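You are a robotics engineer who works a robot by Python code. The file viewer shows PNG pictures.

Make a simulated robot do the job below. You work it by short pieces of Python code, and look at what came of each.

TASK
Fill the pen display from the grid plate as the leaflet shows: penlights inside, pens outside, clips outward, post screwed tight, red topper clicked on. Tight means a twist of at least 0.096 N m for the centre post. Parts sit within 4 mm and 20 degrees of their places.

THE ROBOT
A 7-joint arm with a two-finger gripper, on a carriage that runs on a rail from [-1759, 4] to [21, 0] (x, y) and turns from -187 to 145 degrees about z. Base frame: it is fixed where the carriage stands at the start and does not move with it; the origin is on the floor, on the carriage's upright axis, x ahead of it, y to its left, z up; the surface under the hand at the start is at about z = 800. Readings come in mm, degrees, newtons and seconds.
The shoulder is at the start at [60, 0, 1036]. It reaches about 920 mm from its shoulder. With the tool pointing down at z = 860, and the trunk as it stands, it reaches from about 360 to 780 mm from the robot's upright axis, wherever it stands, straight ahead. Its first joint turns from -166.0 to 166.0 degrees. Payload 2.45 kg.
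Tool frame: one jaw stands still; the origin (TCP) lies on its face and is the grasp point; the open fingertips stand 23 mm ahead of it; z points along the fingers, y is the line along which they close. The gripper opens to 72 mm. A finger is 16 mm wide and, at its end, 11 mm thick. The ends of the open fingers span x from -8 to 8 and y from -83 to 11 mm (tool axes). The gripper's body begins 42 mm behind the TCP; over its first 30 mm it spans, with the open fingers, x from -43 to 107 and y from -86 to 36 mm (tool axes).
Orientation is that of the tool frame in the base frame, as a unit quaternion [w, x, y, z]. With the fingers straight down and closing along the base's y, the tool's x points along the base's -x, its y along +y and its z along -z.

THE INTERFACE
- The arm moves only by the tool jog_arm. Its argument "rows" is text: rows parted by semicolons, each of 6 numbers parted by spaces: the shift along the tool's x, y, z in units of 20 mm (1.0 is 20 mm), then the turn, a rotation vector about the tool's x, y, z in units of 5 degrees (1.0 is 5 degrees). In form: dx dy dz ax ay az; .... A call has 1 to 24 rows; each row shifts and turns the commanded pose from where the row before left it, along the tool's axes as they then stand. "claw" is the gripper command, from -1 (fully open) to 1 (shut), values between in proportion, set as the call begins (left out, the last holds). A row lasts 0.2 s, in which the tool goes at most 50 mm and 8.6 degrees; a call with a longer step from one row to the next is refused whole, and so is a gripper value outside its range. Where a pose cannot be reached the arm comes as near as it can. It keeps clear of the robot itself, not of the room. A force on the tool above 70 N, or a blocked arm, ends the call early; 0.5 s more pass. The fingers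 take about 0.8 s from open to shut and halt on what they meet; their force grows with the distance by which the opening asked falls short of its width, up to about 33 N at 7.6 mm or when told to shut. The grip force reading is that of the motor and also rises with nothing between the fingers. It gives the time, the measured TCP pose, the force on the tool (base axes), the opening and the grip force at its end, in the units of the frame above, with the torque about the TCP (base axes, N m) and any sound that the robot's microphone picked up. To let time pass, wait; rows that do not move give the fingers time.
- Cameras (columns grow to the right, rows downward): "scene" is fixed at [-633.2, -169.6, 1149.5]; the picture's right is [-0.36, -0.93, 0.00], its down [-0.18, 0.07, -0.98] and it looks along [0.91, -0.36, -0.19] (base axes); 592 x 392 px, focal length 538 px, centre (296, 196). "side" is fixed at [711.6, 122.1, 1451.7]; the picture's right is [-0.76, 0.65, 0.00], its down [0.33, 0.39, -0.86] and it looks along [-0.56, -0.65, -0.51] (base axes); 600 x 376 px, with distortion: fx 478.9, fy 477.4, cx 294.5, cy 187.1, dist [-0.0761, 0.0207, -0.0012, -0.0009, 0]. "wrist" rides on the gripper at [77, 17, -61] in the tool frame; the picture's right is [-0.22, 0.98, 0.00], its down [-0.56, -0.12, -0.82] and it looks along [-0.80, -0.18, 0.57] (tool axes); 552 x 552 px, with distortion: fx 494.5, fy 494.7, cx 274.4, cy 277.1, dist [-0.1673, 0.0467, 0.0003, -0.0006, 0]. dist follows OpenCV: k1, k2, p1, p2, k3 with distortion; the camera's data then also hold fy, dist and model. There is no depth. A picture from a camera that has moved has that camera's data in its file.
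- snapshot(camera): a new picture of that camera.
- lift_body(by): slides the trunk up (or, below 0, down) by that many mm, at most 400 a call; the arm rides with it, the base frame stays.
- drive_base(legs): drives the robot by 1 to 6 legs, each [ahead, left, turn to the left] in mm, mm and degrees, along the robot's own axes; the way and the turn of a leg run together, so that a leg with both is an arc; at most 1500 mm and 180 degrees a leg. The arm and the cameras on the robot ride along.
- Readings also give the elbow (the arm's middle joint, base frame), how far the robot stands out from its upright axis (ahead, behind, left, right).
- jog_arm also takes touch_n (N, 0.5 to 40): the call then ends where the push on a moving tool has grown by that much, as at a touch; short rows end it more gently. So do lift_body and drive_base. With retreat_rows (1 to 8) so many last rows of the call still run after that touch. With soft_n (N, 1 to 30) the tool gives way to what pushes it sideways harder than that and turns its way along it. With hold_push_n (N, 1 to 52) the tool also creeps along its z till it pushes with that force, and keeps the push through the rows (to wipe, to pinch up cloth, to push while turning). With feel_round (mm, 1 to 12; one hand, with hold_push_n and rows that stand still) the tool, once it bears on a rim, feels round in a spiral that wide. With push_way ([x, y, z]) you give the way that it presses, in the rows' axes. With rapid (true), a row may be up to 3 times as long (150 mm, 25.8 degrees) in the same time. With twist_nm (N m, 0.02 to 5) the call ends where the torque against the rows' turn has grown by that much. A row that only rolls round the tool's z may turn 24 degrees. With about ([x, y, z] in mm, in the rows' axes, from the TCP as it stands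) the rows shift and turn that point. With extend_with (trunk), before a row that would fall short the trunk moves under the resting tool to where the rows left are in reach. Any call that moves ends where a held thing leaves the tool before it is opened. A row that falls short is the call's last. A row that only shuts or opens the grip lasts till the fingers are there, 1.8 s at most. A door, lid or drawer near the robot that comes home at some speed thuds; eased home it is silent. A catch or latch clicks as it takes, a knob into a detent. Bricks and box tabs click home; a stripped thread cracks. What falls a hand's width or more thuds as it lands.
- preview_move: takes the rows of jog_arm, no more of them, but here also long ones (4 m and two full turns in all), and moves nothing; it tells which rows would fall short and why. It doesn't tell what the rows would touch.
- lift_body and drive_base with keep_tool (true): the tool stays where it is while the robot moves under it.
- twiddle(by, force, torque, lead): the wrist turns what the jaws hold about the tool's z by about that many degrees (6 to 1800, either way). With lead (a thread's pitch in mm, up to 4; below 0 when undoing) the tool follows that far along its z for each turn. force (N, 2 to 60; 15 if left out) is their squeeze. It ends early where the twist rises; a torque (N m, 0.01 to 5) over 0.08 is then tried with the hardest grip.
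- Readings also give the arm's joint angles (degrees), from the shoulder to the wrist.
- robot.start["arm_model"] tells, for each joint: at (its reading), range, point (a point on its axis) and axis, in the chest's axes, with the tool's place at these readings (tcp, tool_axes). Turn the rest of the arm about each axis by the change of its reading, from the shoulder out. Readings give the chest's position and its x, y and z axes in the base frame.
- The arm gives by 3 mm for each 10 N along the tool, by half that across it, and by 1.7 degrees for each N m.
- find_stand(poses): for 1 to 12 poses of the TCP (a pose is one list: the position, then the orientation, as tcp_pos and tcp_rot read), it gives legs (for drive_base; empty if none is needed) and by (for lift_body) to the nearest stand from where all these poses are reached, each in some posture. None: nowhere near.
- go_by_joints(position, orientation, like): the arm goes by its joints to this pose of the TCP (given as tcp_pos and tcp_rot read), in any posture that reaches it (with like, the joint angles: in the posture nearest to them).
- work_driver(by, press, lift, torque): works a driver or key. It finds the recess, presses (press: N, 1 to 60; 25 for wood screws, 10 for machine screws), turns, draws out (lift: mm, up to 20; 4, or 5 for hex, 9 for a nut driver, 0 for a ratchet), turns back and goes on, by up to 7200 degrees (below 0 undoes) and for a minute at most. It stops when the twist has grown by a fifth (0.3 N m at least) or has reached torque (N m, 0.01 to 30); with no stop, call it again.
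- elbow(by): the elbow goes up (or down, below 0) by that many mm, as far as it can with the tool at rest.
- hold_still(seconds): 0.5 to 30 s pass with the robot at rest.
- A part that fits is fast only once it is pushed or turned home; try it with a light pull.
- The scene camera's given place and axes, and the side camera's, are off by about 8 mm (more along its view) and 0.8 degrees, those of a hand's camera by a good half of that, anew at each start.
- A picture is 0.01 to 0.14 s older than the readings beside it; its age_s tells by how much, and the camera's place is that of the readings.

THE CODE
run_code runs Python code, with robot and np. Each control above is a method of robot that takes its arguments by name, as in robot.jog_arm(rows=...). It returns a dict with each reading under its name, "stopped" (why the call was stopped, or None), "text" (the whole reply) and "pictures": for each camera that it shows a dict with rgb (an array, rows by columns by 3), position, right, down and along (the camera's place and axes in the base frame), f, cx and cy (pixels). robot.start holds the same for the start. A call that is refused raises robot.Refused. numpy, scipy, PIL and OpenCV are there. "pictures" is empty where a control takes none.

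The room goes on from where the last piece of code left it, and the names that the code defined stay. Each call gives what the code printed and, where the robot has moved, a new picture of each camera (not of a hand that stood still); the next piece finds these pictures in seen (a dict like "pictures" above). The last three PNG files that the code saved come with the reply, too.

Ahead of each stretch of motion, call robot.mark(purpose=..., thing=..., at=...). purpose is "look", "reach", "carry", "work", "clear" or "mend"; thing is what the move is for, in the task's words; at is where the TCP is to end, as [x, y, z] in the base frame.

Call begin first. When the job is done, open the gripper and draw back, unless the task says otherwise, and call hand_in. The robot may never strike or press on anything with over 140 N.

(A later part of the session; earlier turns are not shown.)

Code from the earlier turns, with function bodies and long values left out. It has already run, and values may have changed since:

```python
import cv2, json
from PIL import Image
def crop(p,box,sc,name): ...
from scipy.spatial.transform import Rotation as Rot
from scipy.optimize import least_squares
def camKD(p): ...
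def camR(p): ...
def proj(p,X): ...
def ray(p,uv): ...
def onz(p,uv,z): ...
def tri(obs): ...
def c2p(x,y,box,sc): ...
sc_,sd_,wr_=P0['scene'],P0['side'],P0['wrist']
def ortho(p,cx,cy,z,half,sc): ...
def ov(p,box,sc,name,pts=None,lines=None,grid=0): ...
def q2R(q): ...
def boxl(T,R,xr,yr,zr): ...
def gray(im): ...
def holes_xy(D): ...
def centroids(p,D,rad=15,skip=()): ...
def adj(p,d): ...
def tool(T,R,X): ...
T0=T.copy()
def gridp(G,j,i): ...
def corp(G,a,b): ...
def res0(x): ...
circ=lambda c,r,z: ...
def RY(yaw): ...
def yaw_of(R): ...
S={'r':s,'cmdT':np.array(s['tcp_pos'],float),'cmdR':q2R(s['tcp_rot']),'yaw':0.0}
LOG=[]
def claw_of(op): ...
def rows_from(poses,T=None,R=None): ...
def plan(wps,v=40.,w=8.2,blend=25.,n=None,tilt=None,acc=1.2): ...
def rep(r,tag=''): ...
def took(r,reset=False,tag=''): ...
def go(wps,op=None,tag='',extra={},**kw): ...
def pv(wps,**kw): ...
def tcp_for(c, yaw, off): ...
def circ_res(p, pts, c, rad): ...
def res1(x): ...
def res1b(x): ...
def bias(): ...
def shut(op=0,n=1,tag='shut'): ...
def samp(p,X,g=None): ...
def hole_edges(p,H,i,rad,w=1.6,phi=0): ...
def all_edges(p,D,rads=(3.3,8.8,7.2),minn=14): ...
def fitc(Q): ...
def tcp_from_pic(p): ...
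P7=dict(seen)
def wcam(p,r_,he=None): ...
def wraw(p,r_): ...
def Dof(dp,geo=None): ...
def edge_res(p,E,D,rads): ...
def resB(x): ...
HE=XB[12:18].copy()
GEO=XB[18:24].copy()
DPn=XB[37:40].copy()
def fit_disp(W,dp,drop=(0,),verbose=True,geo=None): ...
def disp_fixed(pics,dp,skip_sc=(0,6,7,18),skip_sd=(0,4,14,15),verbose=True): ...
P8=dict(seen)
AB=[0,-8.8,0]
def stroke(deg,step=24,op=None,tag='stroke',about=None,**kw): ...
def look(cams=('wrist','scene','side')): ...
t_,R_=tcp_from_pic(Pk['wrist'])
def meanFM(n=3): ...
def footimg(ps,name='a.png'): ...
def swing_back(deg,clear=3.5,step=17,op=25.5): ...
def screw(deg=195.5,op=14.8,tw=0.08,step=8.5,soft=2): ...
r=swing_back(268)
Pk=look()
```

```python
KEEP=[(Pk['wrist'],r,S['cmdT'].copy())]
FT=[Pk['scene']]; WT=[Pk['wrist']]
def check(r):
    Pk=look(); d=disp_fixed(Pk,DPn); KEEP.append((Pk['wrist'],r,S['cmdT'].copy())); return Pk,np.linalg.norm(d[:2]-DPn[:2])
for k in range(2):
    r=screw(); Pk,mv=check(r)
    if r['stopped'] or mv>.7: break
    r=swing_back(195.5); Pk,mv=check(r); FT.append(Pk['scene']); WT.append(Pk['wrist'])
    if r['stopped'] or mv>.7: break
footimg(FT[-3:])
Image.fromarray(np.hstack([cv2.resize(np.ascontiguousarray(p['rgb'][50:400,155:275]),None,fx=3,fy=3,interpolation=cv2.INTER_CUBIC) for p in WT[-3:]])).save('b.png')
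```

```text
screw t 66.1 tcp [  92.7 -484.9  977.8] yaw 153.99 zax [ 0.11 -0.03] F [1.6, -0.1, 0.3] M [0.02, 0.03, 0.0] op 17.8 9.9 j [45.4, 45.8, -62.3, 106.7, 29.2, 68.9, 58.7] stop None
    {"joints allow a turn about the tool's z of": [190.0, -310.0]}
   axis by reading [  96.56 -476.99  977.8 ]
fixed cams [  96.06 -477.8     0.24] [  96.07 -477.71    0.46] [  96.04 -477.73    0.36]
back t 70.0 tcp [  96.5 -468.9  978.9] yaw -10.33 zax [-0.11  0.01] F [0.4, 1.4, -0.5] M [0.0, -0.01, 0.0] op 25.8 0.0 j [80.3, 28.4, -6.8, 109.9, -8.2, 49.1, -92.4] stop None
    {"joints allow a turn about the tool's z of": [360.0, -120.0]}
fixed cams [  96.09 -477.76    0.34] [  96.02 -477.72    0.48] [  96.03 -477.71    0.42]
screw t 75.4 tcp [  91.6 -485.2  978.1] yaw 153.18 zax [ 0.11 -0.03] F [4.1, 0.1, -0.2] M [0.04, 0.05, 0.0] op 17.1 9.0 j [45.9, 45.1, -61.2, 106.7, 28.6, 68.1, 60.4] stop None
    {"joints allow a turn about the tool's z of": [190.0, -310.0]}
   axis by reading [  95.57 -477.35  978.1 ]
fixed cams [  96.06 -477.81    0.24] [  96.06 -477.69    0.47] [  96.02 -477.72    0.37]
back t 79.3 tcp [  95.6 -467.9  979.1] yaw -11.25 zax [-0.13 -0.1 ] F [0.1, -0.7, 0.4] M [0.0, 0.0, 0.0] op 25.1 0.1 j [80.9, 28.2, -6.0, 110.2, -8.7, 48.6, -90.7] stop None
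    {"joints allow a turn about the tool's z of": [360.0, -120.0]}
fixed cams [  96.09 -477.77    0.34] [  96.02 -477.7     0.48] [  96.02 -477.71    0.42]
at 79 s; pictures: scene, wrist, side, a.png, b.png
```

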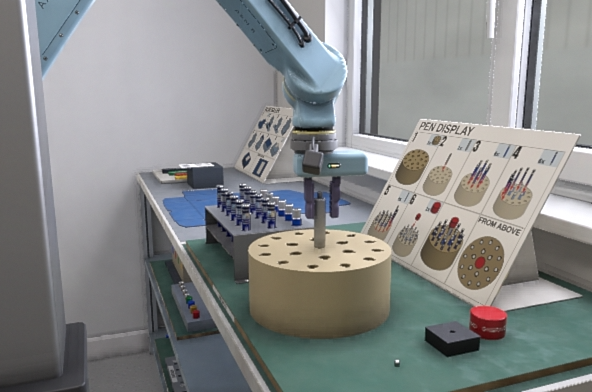

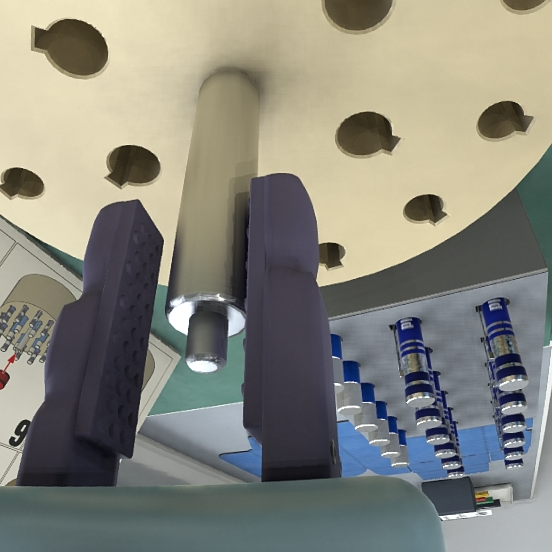

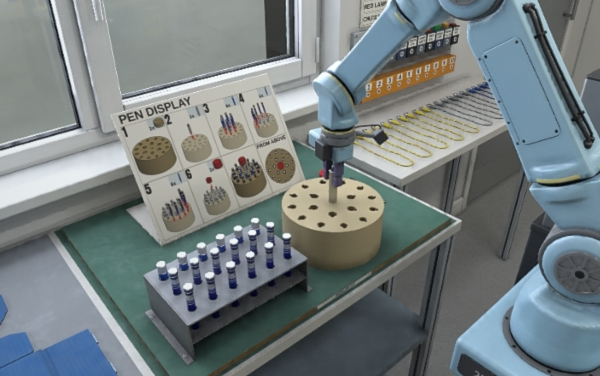

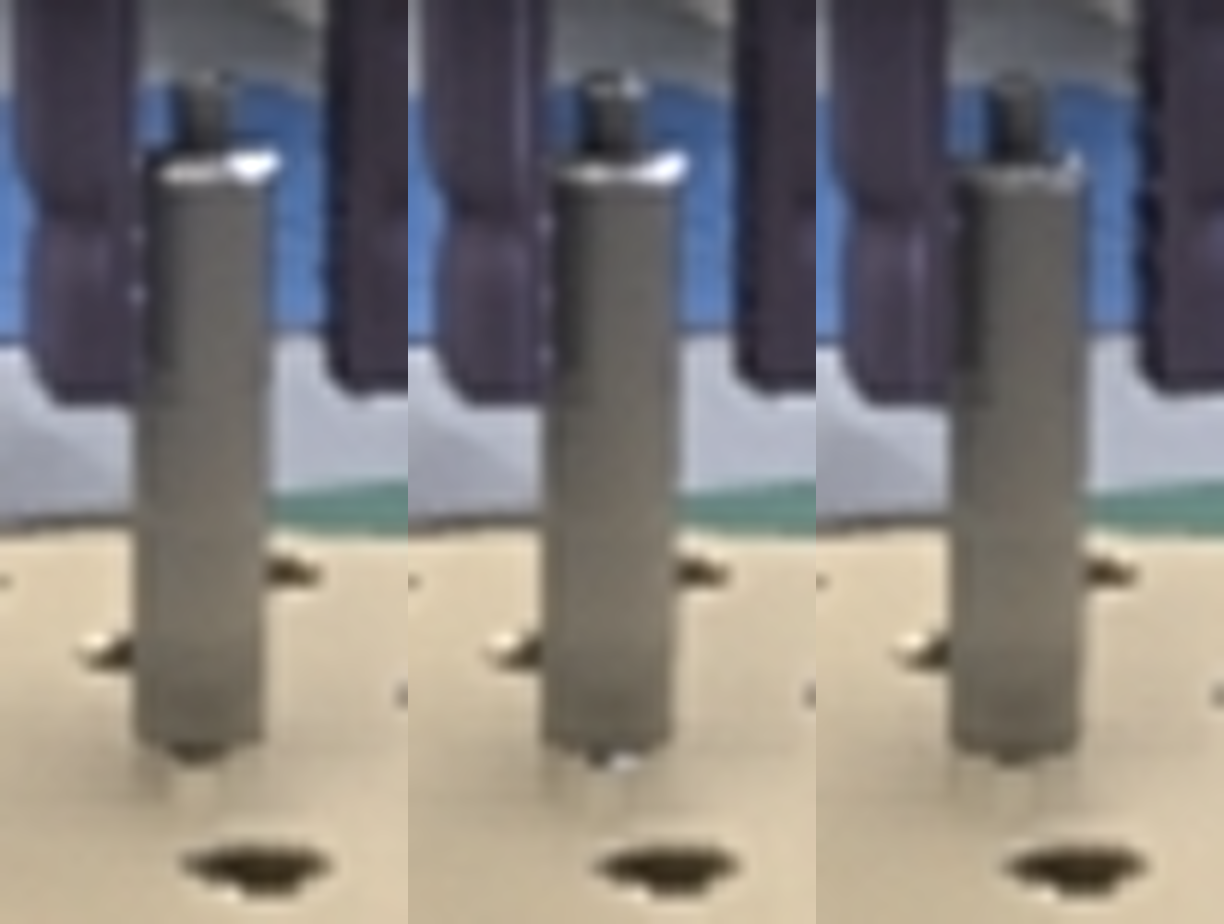

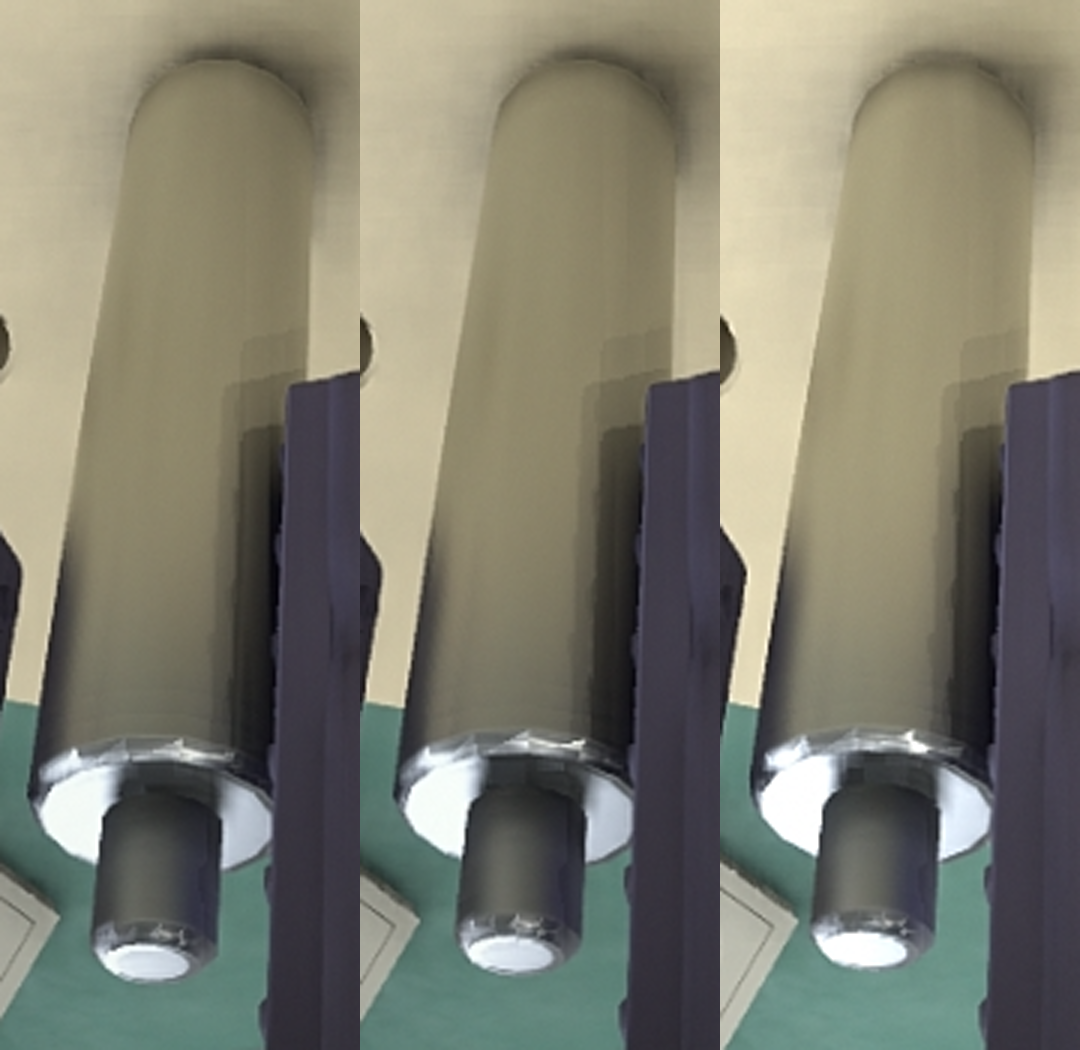

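```python
for k in range(3):
    r=screw(); Pk,mv=check(r)
    if r['stopped'] or mv>.7: break
    r=swing_back(195.5); Pk,mv=check(r); FT.append(Pk['scene']); WT.append(Pk['wrist'])
    if r['stopped'] or mv>.7: break
print(r['text'])
footimg(FT[-3:])
Image.fromarray(np.hstack([cv2.resize(np.ascontiguousarray(p['rgb'][50:400,155:275]),None,fx=3,fy=3,interpolation=cv2.INTER_CUBIC) for p in WT[-3:]])).save('b.png')
```

```text
screw t 84.7 tcp [  92.4 -485.8  977.4] yaw 153.29 zax [ 0.31 -0.19] F [2.7, -0.8, -0.1] M [0.04, 0.03, 0.0] op 17.5 9.4 j [46.3, 44.5, -60.2, 106.7, 28.1, 67.3, 61.3] stop None
    {"joints allow a turn about the tool's z of": [190.0, -310.0]}
   axis by reading [  96.36 -477.94  977.4 ]
fixed cams [  96.05 -477.8     0.25] [  96.06 -477.71    0.48] [  96.03 -477.73    0.38]
back t 88.7 tcp [  96.4 -468.5  978. ] yaw -11.02 zax [0. 0.] F [1.2, 1.4, 0.5] M [0.04, -0.04, -0.03] op 25.6 0.0 j [81.7, 28.2, -5.1, 110.0, -9.2, 48.7, -90.6] stop None
    {"joints allow a turn about the tool's z of": [360.0, -120.0]}
fixed cams [  96.08 -477.76    0.35] [  96.02 -477.72    0.47] [  96.03 -477.71    0.42]
screw t 94.1 tcp [  91.8 -485.3  978.6] yaw 152.57 zax [ 0.11 -0.03] F [3.2, -0.7, -0.3] M [-0.01, -0.08, -0.03] op 17.5 8.8 j [46.6, 44.2, -59.7, 106.7, 27.7, 67.1, 62.3] stop None
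    {"joints allow a turn about the tool's z of": [190.0, -310.0]}
   axis by reading [  95.85 -477.49  978.6 ]
fixed cams [  96.03 -477.82    0.25] [  96.04 -477.7     0.48] [  96.   -477.74    0.38]
back t 98.1 tcp [  95.9 -467.6  978.7] yaw -11.71 zax [0.01 0.11] F [0.2, -0.1, -0.3] M [-0.01, 0.0, 0.0] op 25.0 0.1 j [81.9, 28.2, -4.8, 110.0, -9.6, 48.8, -89.7] stop None
    {"joints allow a turn about the tool's z of": [360.0, -120.0]}
fixed cams [  96.11 -477.88    0.24] [  96.   -477.72    0.46] [  95.99 -477.77    0.37]
screw t 103.5 tcp [  93.3 -485.8  978.7] yaw 152.71 zax [ 0.08 -0.14] F [2.2, -0.5, -0.1] M [-0.04, -0.12, -0.02] op 17.6 10.0 j [46.8, 44.0, -59.2, 106.6, 27.3, 66.7, 62.9] stop None
    {"joints allow a turn about the tool's z of": [190.0, -310.0]}
   axis by reading [  97.34 -477.98  978.69]
fixed cams [  96.02 -477.83    0.25] [  96.03 -477.71    0.48] [  95.99 -477.75    0.38]
back t 107.5 tcp [  95.4 -467.6  979.1] yaw -11.71 zax [ 0.1  -0.13] F [0.2, 1.3, -0.6] M [-0.01, 0.03, 0.02] op 25.6 0.2 j [82.5, 28.2, -4.2, 110.0, -9.7, 48.7, -89.5] stop None
    {"joints allow a turn about the tool's z of": [360.0, -120.0]}
fixed cams [  96.13 -477.91    0.24] [  96.   -477.75    0.47] [  95.99 -477.79    0.37]
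time_s: 107.5
tcp_pos: [95.4, -467.6, 979.1]
tcp_rot: [0.001, 0.102, 0.995, -0.001]
force: [0.2, 1.3, -0.6]
moment: [-0.01, 0.03, 0.02]
opening: 25.6
grip_force: 0.2
joint angles: [82.5, 28.2, -4.2, 110.0, -9.7, 48.7, -89.5]
elbow: [87.1, -222.8, 1377.0]
joints allow a turn about the tool's z of: [360.0, -120.0]
trunk travel left (down, up): [-520.0, 70.0]
robot x, y, heading: [-0.2, 3.1, 0.0]
stands out: [232.0, 1969.0, 218.0, 549.0]
chest position: [0.5, 1.2, 1035.7]
chest axes: [[1.0, 0.0, 0.0], [0.0, 1.0, 0.0], [0.0, 0.0, 1.0]]
at 107 s; pictures: scene, wrist, side, a.png, b.png
```

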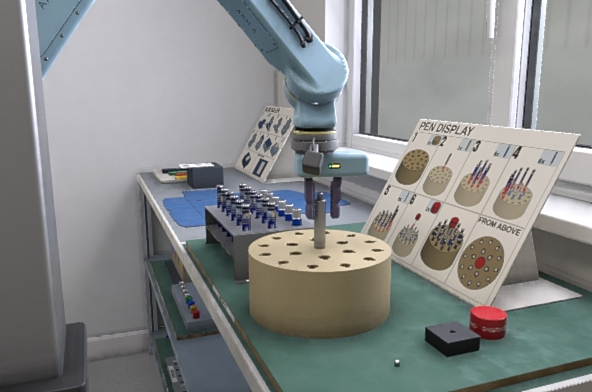

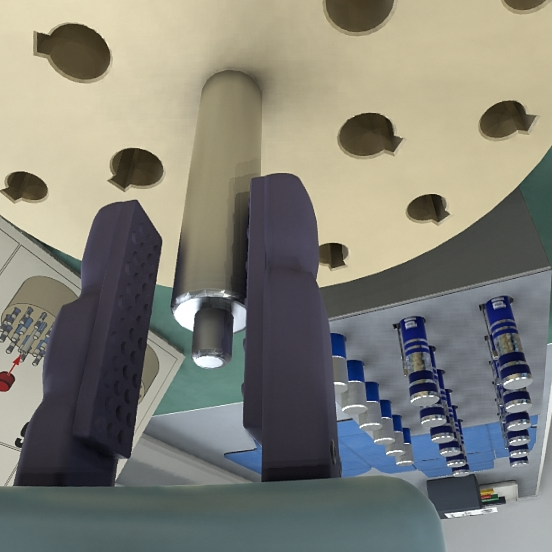

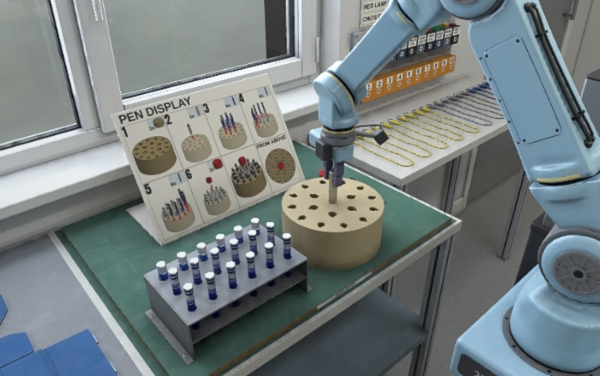

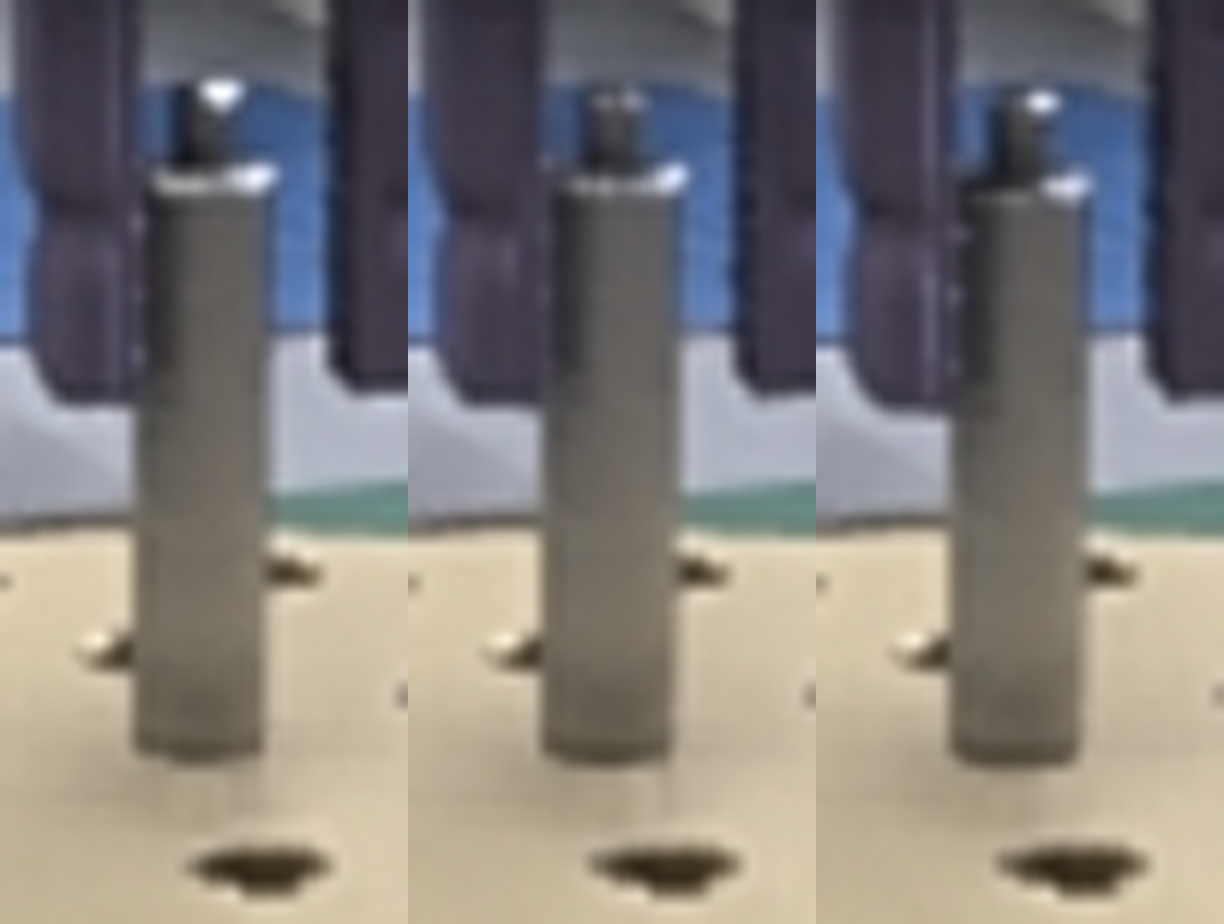

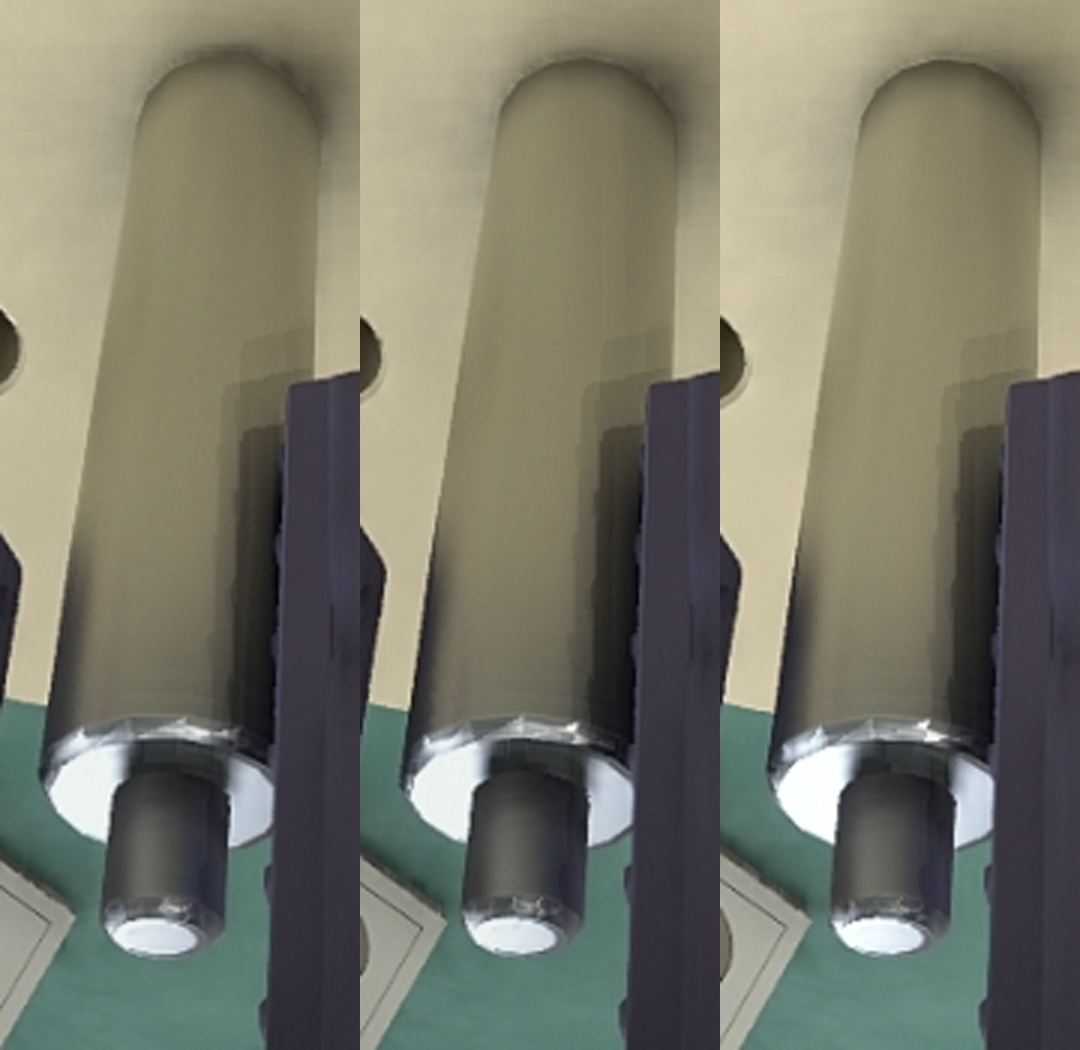

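```python
_W0=adj(wr_,HE)
def he_set():
    global C_OFF,C_ROT
    W0=adj(wr_,HE); C_OFF=RY(0).T@(W0['position']-T0); C_ROT=camR(W0)@RY(0)   # cam = C_ROT @ tool
he_set()
def cam_at(p,T,R):
    q=dict(p); q['position']=np.array(T)+R@C_OFF; q['right'],q['down'],q['along']=C_ROT@R.T; return q
def pnp(p,r_,dp=None,drop=(0,),verbose=True,keep=None):
    dp=DPn if dp is None else dp
    T_=np.array(r_['tcp_pos'],float); R_=tcp_from_pic(p)[1]; x=np.zeros(6)
    mk=lambda x:(T_+x[:3],Rot.from_rotvec(np.radians(x[3:])).as_matrix()@R_)
    for it in range(3):
        E=all_edges(cam_at(p,*mk(x)),Dof(dp),rads=GEO[3:],minn=20)
        for i in list(E):
            if i in drop: E.pop(i)
        if not E: print('pnp: no holes'); return mk(x)
        f=least_squares(lambda x:np.r_[edge_res(cam_at(p,*mk(x)),E,Dof(dp),GEO[3:])/.4,x/[.8,.8,.8,.08,.08,.08]],x,loss='soft_l1'); x=f.x
    Tt,Rt=mk(x)
    if verbose: print('pnp',Tt,'yaw %.2f'%yaw_of(Rt),np.degrees(Rt[:2,2]),'corr',x,list(E),'rms %.2f'%(.4*np.sqrt(np.mean(f.fun**2))))
    return Tt,Rt
for p,r_,c in KEEP:
    Tt,Rt=pnp(p,r_); print('    post in tool',Rt.T@(np.r_[DPn[:2],Tt[2]]-Tt))
```

```text
pnp [  97.81 -468.65  977.85] yaw -10.37 [-0.07  0.05] corr [-0.29 -0.05 -0.05 -0.03 -0.02 -0.03] [1, 4, 5, 8, 9, 16] rms 0.21
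    post in tool [ 0.09 -9.26 -0.01]
pnp [  92.06 -485.9   977.32] yaw 154.01 [ 0.11 -0.08] corr [-0.64 -1.   -0.48  0.02 -0.03  0.18] [1, 4, 10, 13, 14, 15] rms 0.14
    post in tool [ 0.02 -9.08 -0.  ]
pnp [  97.34 -468.73  977.96] yaw -10.33 [-0.14  0.09] corr [ 0.84  0.17 -0.94 -0.03  0.01 -0.  ] [1, 4, 5, 8, 9, 16] rms 0.22
    post in tool [-0.35 -9.1  -0.01]
pnp [  92.24 -485.7   977.61] yaw 153.22 [ 0.18 -0.11] corr [ 0.64 -0.5  -0.49  0.05 -0.11  0.15] [1, 4, 10, 13, 14, 15] rms 0.16
    post in tool [-0.18 -8.82 -0.  ]
pnp [  97.29 -468.07  978.04] yaw -11.28 [-0.25 -0.11] corr [ 1.69 -0.17 -1.06 -0.06  0.01  0.04] [1, 4, 5, 8, 9, 16] rms 0.24
    post in tool [-0.68 -9.73  0.02]
pnp [  92.52 -486.1   977.56] yaw 153.31 [ 0.19 -0.18] corr [ 0.12 -0.3   0.16  0.07 -0.05  0.25] [1, 4, 10, 13, 14, 15] rms 0.16
    post in tool [-0.6  -9.06 -0.01]
pnp [  96.88 -468.66  978.34] yaw -11.01 [-0.06 -0.08] corr [ 0.48 -0.16  0.34 -0.05  0.01  0.04] [1, 4, 5, 8, 9, 16] rms 0.28
    post in tool [-0.92 -9.07  0.01]
pnp [  92.4  -485.85  977.91] yaw 152.52 [ 0.26 -0.1 ] corr [ 0.6  -0.55 -0.69  0.12 -0.03  0.12] [1, 4, 10, 13, 14, 15] rms 0.18
    post in tool [-0.5  -8.88  0.  ]
pnp [  96.65 -468.26  978.13] yaw -11.70 [-0.1  0. ] corr [ 0.75 -0.66 -0.57 -0.06  0.02  0.02] [1, 4, 5, 8, 9, 16] rms 0.22
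    post in tool [-1.34 -9.4   0.  ]
pnp [  92.77 -486.32  977.66] yaw 152.61 [ 0.12 -0.07] corr [-0.53 -0.52 -1.04 -0.03 -0.01 -0.  ] [1, 4, 10, 13, 14, 15] rms 0.13
    post in tool [-1.03 -9.13 -0.  ]
pnp [  96.02 -468.56  977.75] yaw -11.80 [0.12 0.04] corr [ 0.62 -0.96 -1.35 -0.07 -0.   -0.02] [1, 4, 5, 8, 9, 16] rms 0.34
    post in tool [-1.91 -8.99 -0.01]
at 107 s; pictures: none, as the robot has not moved
```

```python
AB=[-1.7,-8.9,0]
r=screw(); Pk,mv=check(r); print(r['text']); pnp(Pk['wrist'],r)
footimg([FT[-1],Pk['scene']])
```

```text
screw t 110.4 tcp [ 104.3 -475.7  978.6] yaw -88.06 zax [-0.08 -0.08] F [-2.0, -0.5, 0.0] M [-0.02, -0.03, -0.07] op 17.4 8.5 j [66.1, 31.0, -25.0, 108.6, 4.6, 51.5, -26.7] stop stopped in row 12: the torque grew by the amount asked; the commanded pose is now the measured one
    {"joints allow a turn about the tool's z of": [300.0, -200.0], 'stopped in row 12': 'the torque grew by the amount asked; the commanded pose is now the measured one'}
   axis by reading [  95.46 -477.7   978.62]
fixed cams [  96.07 -477.81    0.21] [  95.99 -477.72    0.49] [  95.98 -477.72    0.38]
time_s: 110.4
tcp_pos: [104.3, -475.7, 978.6]
tcp_rot: [0.0, 0.695, 0.719, -0.001]
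force: [-2.0, -0.5, 0.0]
moment: [-0.02, -0.03, -0.07]
opening: 17.4
grip_force: 8.5
joint angles: [66.1, 31.0, -25.0, 108.6, 4.6, 51.5, -26.7]
elbow: [141.1, -227.6, 1365.6]
joints allow a turn about the tool's z of: [300.0, -200.0]
trunk travel left (down, up): [-519.0, 71.0]
robot x, y, heading: [-0.2, 3.1, 0.0]
stands out: [232.0, 1969.0, 218.0, 534.0]
chest position: [0.5, 1.1, 1035.7]
chest axes: [[1.0, -0.0001, 0.0], [0.0001, 1.0, 0.0001], [0.0, -0.0001, 1.0]]
stopped in row 12: the torque grew by the amount asked; the commanded pose is now the measured one
pnp [ 104.97 -475.7   977.61] yaw -88.20 [-0.05 -0.11] corr [ 0.67  0.   -0.99  0.04  0.04 -0.05] [3, 6, 7, 14, 17, 18] rms 0.45
at 110 s; pictures: scene, wrist, side, a.png
```

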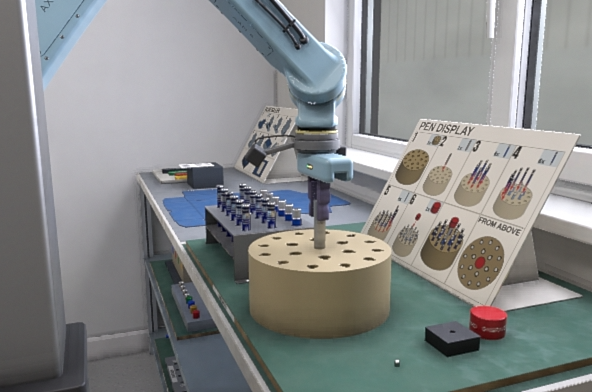

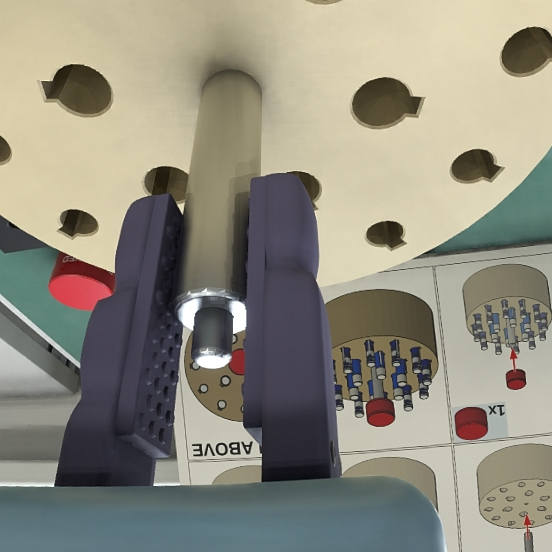

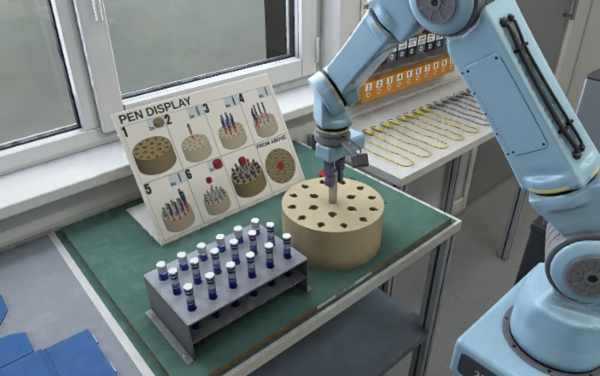

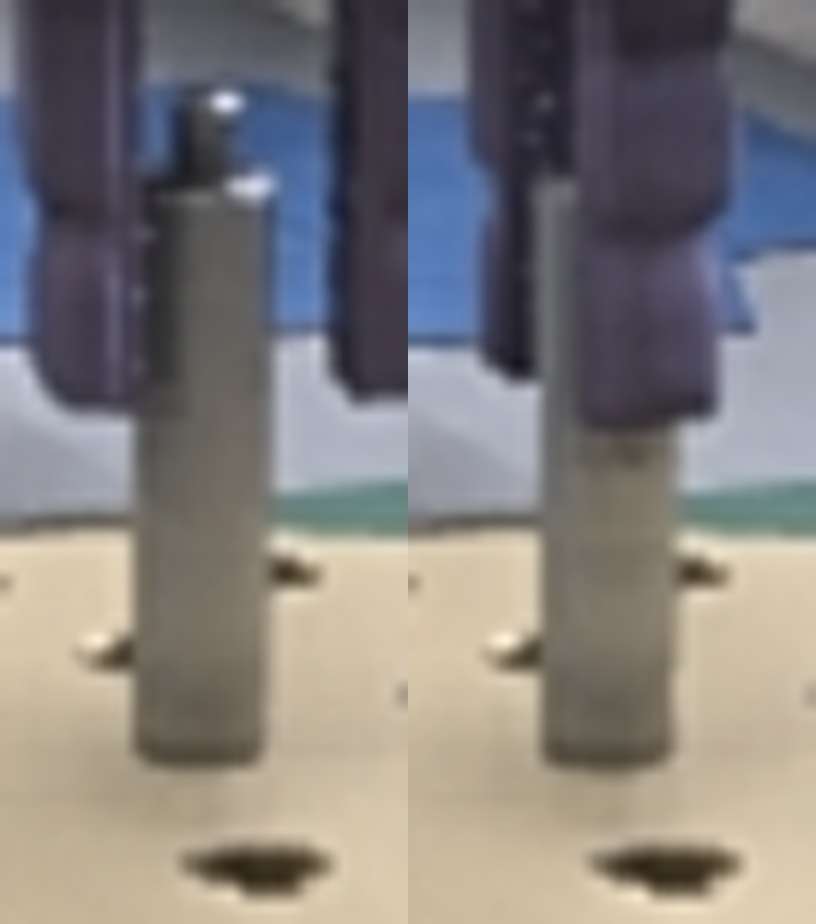

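```python
Tt,Rt=pnp(Pk['wrist'],r); S['cmdT'],S['cmdR']=Tt,Rt; S['yaw']=yaw_of(Rt)
def twist(n=4):
    F=[];M=[]
    for k in range(n):
        q=robot.hold_still(seconds=0.5); F.append(q['mean force']); M.append(q['moment'])
    F=np.mean(F,0); M=np.array(M); arm=S['cmdR']@AB/1000
    tz=M[:,2]-np.cross(arm,F)[2]; print('F',F,'Mz about post',tz,'mean %.3f'%tz.mean()); return tz.mean()
t0=twist(4)
```

```text
pnp [ 104.97 -475.7   977.61] yaw -88.20 [-0.05 -0.11] corr [ 0.67  0.   -0.99  0.04  0.04 -0.05] [3, 6, 7, 14, 17, 18] rms 0.45
F [-0.57  0.09  0.12] Mz about post [-0.12 -0.1  -0.12 -0.14] mean -0.118
at 112 s; pictures: scene, wrist, side
```

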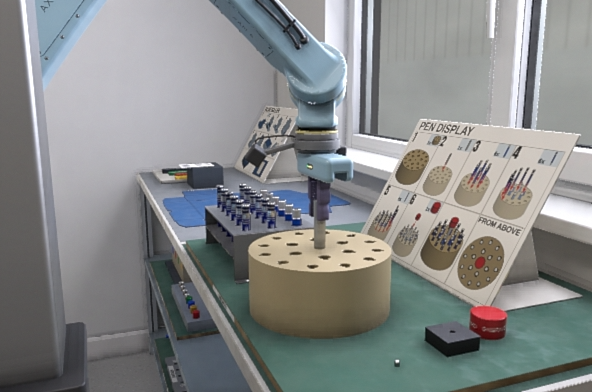

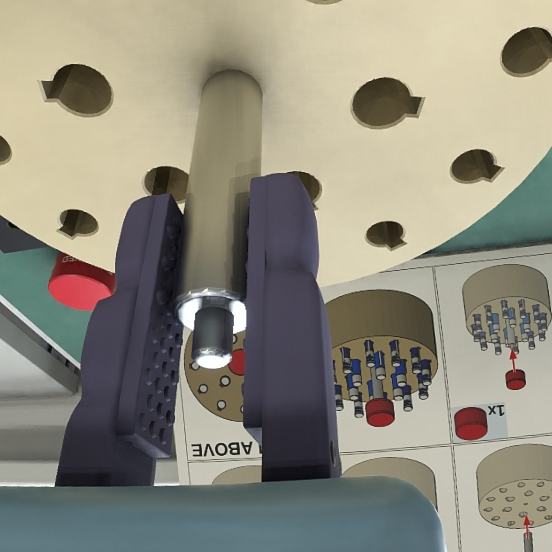

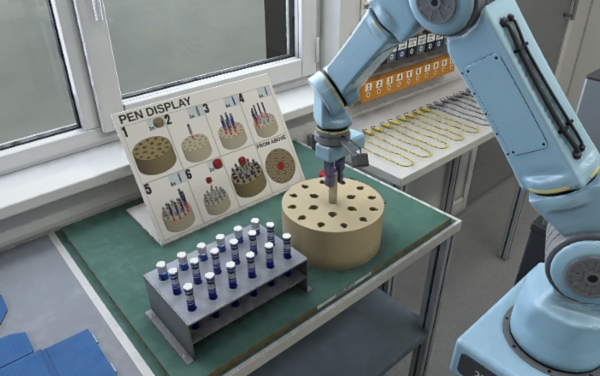

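```python
def nudge(deg,op=None):
    return stroke(deg,step=0.5,op=op,tag='nudge')
r=nudge(1.0); t1=twist(4)
```

```text
nudge t 113.1 tcp [ 104.2 -475.8  978.7] yaw -88.70 zax [ 0.   -0.16] F [0.6, -0.2, 0.4] M [0.0, -0.01, 0.05] op 17.4 8.5 j [66.1, 31.1, -25.2, 108.5, 4.8, 51.5, -26.2] stop None
    {"joints allow a turn about the tool's z of": [300.0, -200.0]}
   axis by reading [  95.34 -477.7   978.71]
F [-0.18 -0.03 -0.08] Mz about post [0.01 0.03 0.04 0.04] mean 0.030
at 115 s; pictures: scene, wrist, side
```

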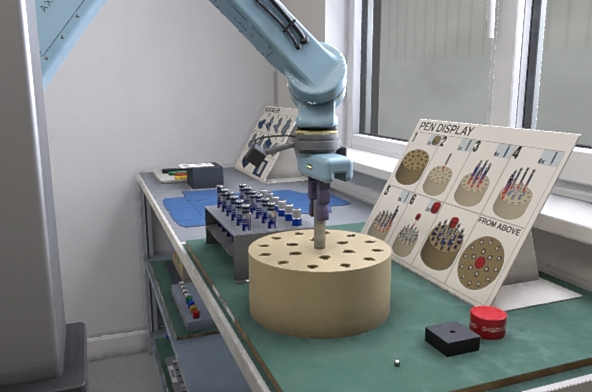

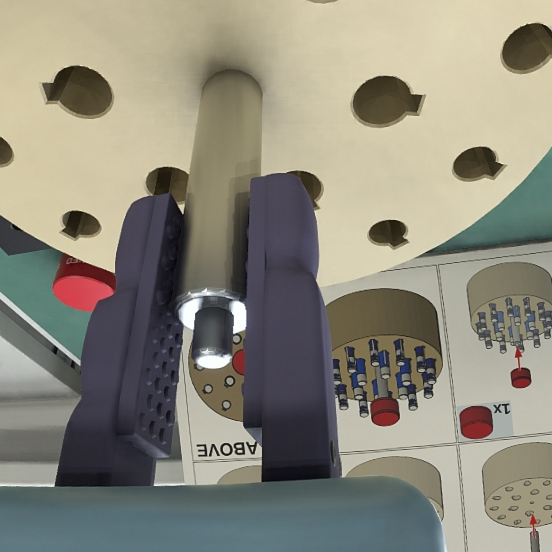

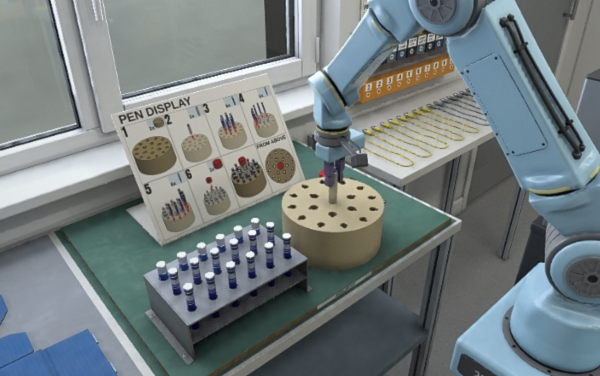

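```python
r=nudge(0.8); t2=twist(5)
```

```text
nudge t 115.7 tcp [ 104.2 -475.9  978.7] yaw -89.43 zax [ 0.   -0.16] F [-0.2, 0.9, 0.3] M [-0.03, -0.02, 0.07] op 17.4 8.1 j [66.0, 31.1, -25.4, 108.5, 4.9, 51.6, -25.7] stop None
    {"joints allow a turn about the tool's z of": [300.0, -200.0]}
   axis by reading [  95.32 -477.69  978.7 ]
F [-0.09 -0.23 -0.04] Mz about post [0.05 0.04 0.05 0.04 0.08] mean 0.050
at 118 s; pictures: scene, wrist, side
```

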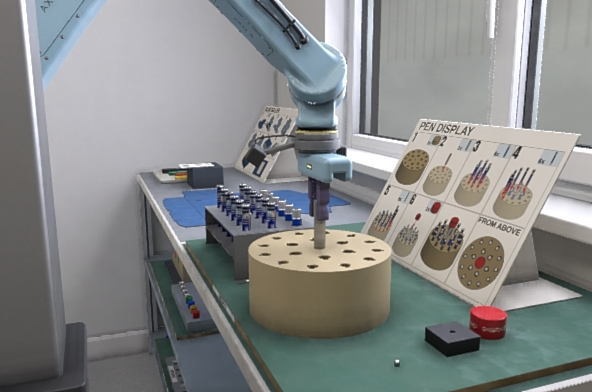

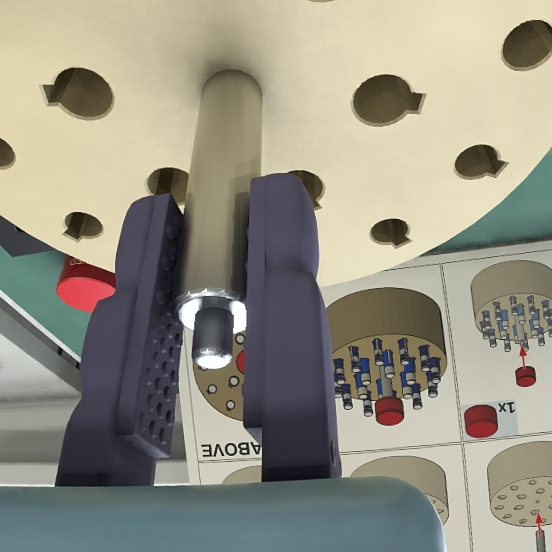

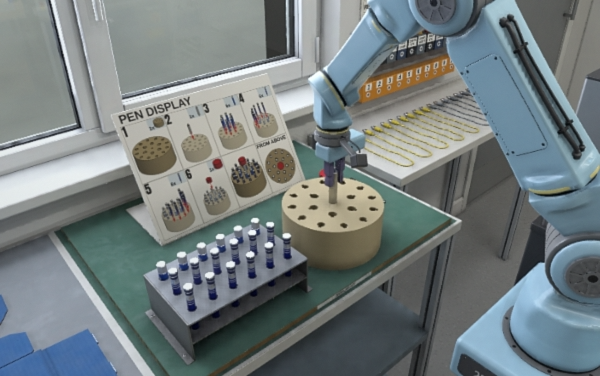

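```python
shut(12.5)
r=nudge(2.0); t3=twist(5)
```

```text
shut t 118.8 tcp [ 104.1 -475.9  978.7] yaw -89.51 zax [ 0.   -0.16] F [-0.6, 0.8, 0.3] M [0.0, 0.05, 0.02] op 16.8 19.2 j [65.9, 31.1, -25.4, 108.5, 4.9, 51.6, -25.6] stop None
    {'mean force': [-0.18, -0.19, 0.1], "joints allow a turn about the tool's z of": [300.0, -200.0]}
nudge t 119.9 tcp [ 104.1 -476.1  978.6] yaw -91.30 zax [-0.08 -0.08] F [0.7, 0.3, 0.1] M [-0.01, -0.03, 0.09] op 16.8 19.4 j [65.6, 31.2, -25.9, 108.5, 5.3, 51.7, -24.2] stop None
    {"joints allow a turn about the tool's z of": [300.0, -200.0]}
   axis by reading [  95.16 -477.6   978.61]
F [ 0.08 -0.09  0.04] Mz about post [0.13 0.13 0.1  0.08 0.15] mean 0.117
at 122 s; pictures: scene, wrist, side
```

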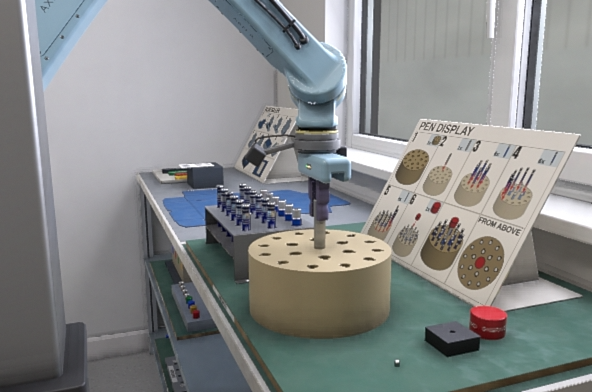

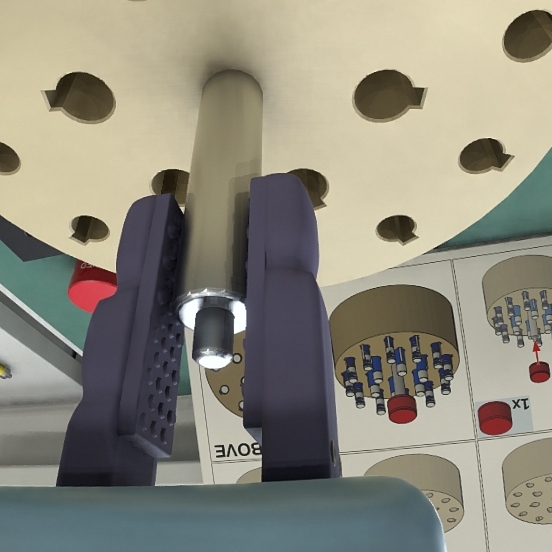

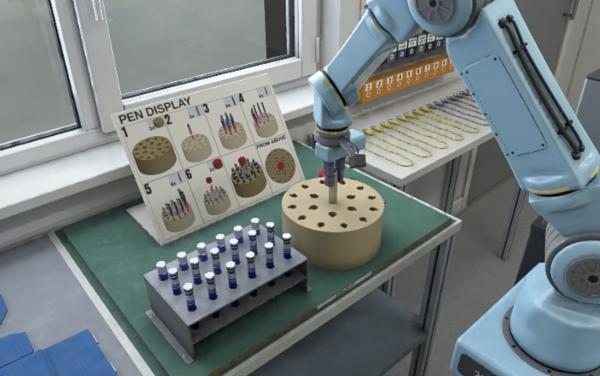

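```python
r=nudge(0.9); t4=twist(8); Pk,mv=check(r); print(LOG[-1]['text'])
```

```text
nudge t 123.1 tcp [ 104.3 -476.4  977.5] yaw -92.43 zax [-0.08 -0.08] F [0.3, -1.1, -0.5] M [-0.01, -0.03, 0.14] op 16.8 19.4 j [65.4, 31.3, -26.2, 108.5, 5.5, 51.8, -23.3] stop None
    {"joints allow a turn about the tool's z of": [300.0, -200.0]}
   axis by reading [  95.34 -477.72  977.51]
F [-0.   -0.46 -0.08] Mz about post [0.09 0.13 0.16 0.11 0.09 0.09 0.09 0.06] mean 0.098
fixed cams [  96.1  -477.78    0.19] [  96.02 -477.73    0.48] [  96.03 -477.7     0.37]
time_s: 123.1
tcp_pos: [104.3, -476.4, 977.5]
tcp_rot: [0.0, 0.722, 0.692, -0.001]
force: [0.3, -1.1, -0.5]
moment: [-0.01, -0.03, 0.14]
opening: 16.8
grip_force: 19.4
joint angles: [65.4, 31.3, -26.2, 108.5, 5.5, 51.8, -23.3]
elbow: [147.5, -227.2, 1365.1]
joints allow a turn about the tool's z of: [300.0, -200.0]
trunk travel left (down, up): [-519.0, 71.0]
robot x, y, heading: [-0.2, 3.1, 0.0]
stands out: [232.0, 1969.0, 218.0, 535.0]
chest position: [0.6, 1.2, 1035.7]
chest axes: [[1.0, 0.0, -0.0001], [0.0, 1.0, 0.0], [0.0001, 0.0, 1.0]]
at 127 s; pictures: scene, wrist, side
```

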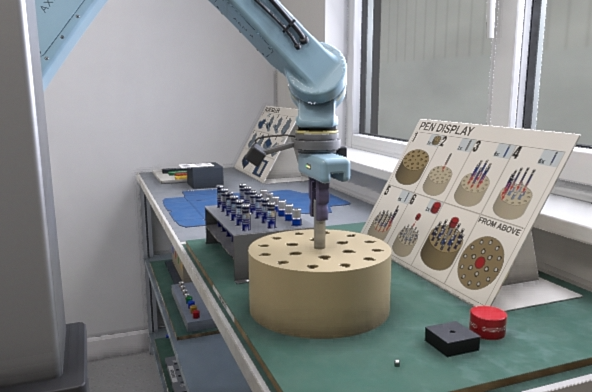

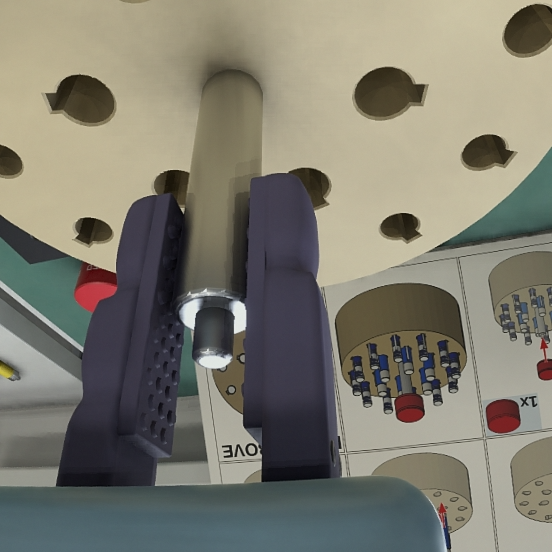

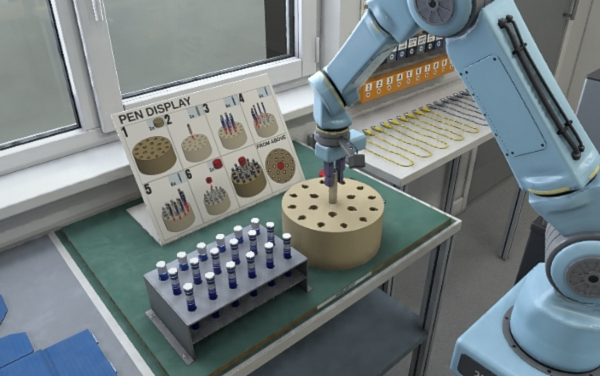

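```python
ims=[cv2.resize(np.ascontiguousarray(k[0]['rgb'][275:380,168:255]),None,fx=9,fy=9,interpolation=cv2.INTER_CUBIC) for k in KEEP[-2:]]
Image.fromarray(np.hstack(ims)).save('a.png')
```

```text
at 127 s; pictures: a.png
```

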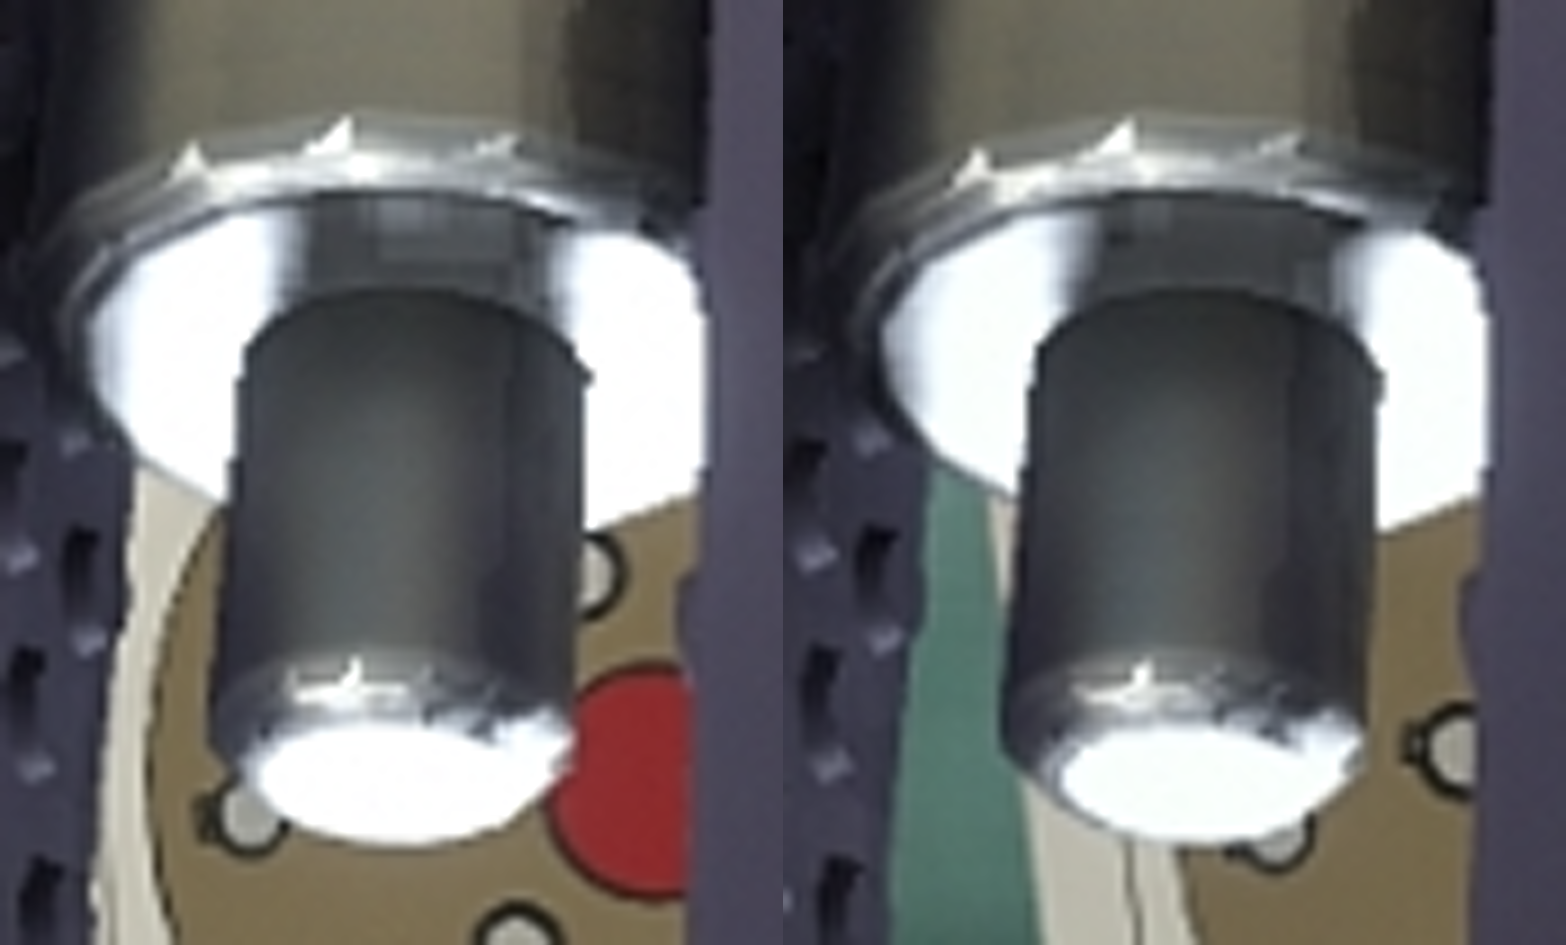

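```python
r=nudge(2.5); t5=twist(8); Pk,mv=check(r)
ims=[cv2.resize(np.ascontiguousarray(k[0]['rgb'][275:380,168:255]),None,fx=9,fy=9,interpolation=cv2.INTER_CUBIC) for k in KEEP[-2:]]
Image.fromarray(np.hstack(ims)).save('a.png')
```

```text
nudge t 128.3 tcp [ 104.3 -476.7  977.5] yaw -94.62 zax [ 0.07 -0.25] F [-1.1, 0.5, -0.5] M [-0.02, 0.0, 0.09] op 16.8 18.6 j [64.9, 31.4, -26.9, 108.4, 5.9, 51.9, -21.5] stop None
    {"joints allow a turn about the tool's z of": [300.0, -200.0]}
   axis by reading [  95.29 -477.68  977.49]
F [-0.02 -0.31  0.01] Mz about post [0.16 0.1  0.12 0.12 0.12 0.05 0.13 0.13] mean 0.114
fixed cams [  96.09 -477.81    0.19] [  96.03 -477.72    0.48] [  96.02 -477.72    0.37]
at 132 s; pictures: scene, wrist, side, a.png
```

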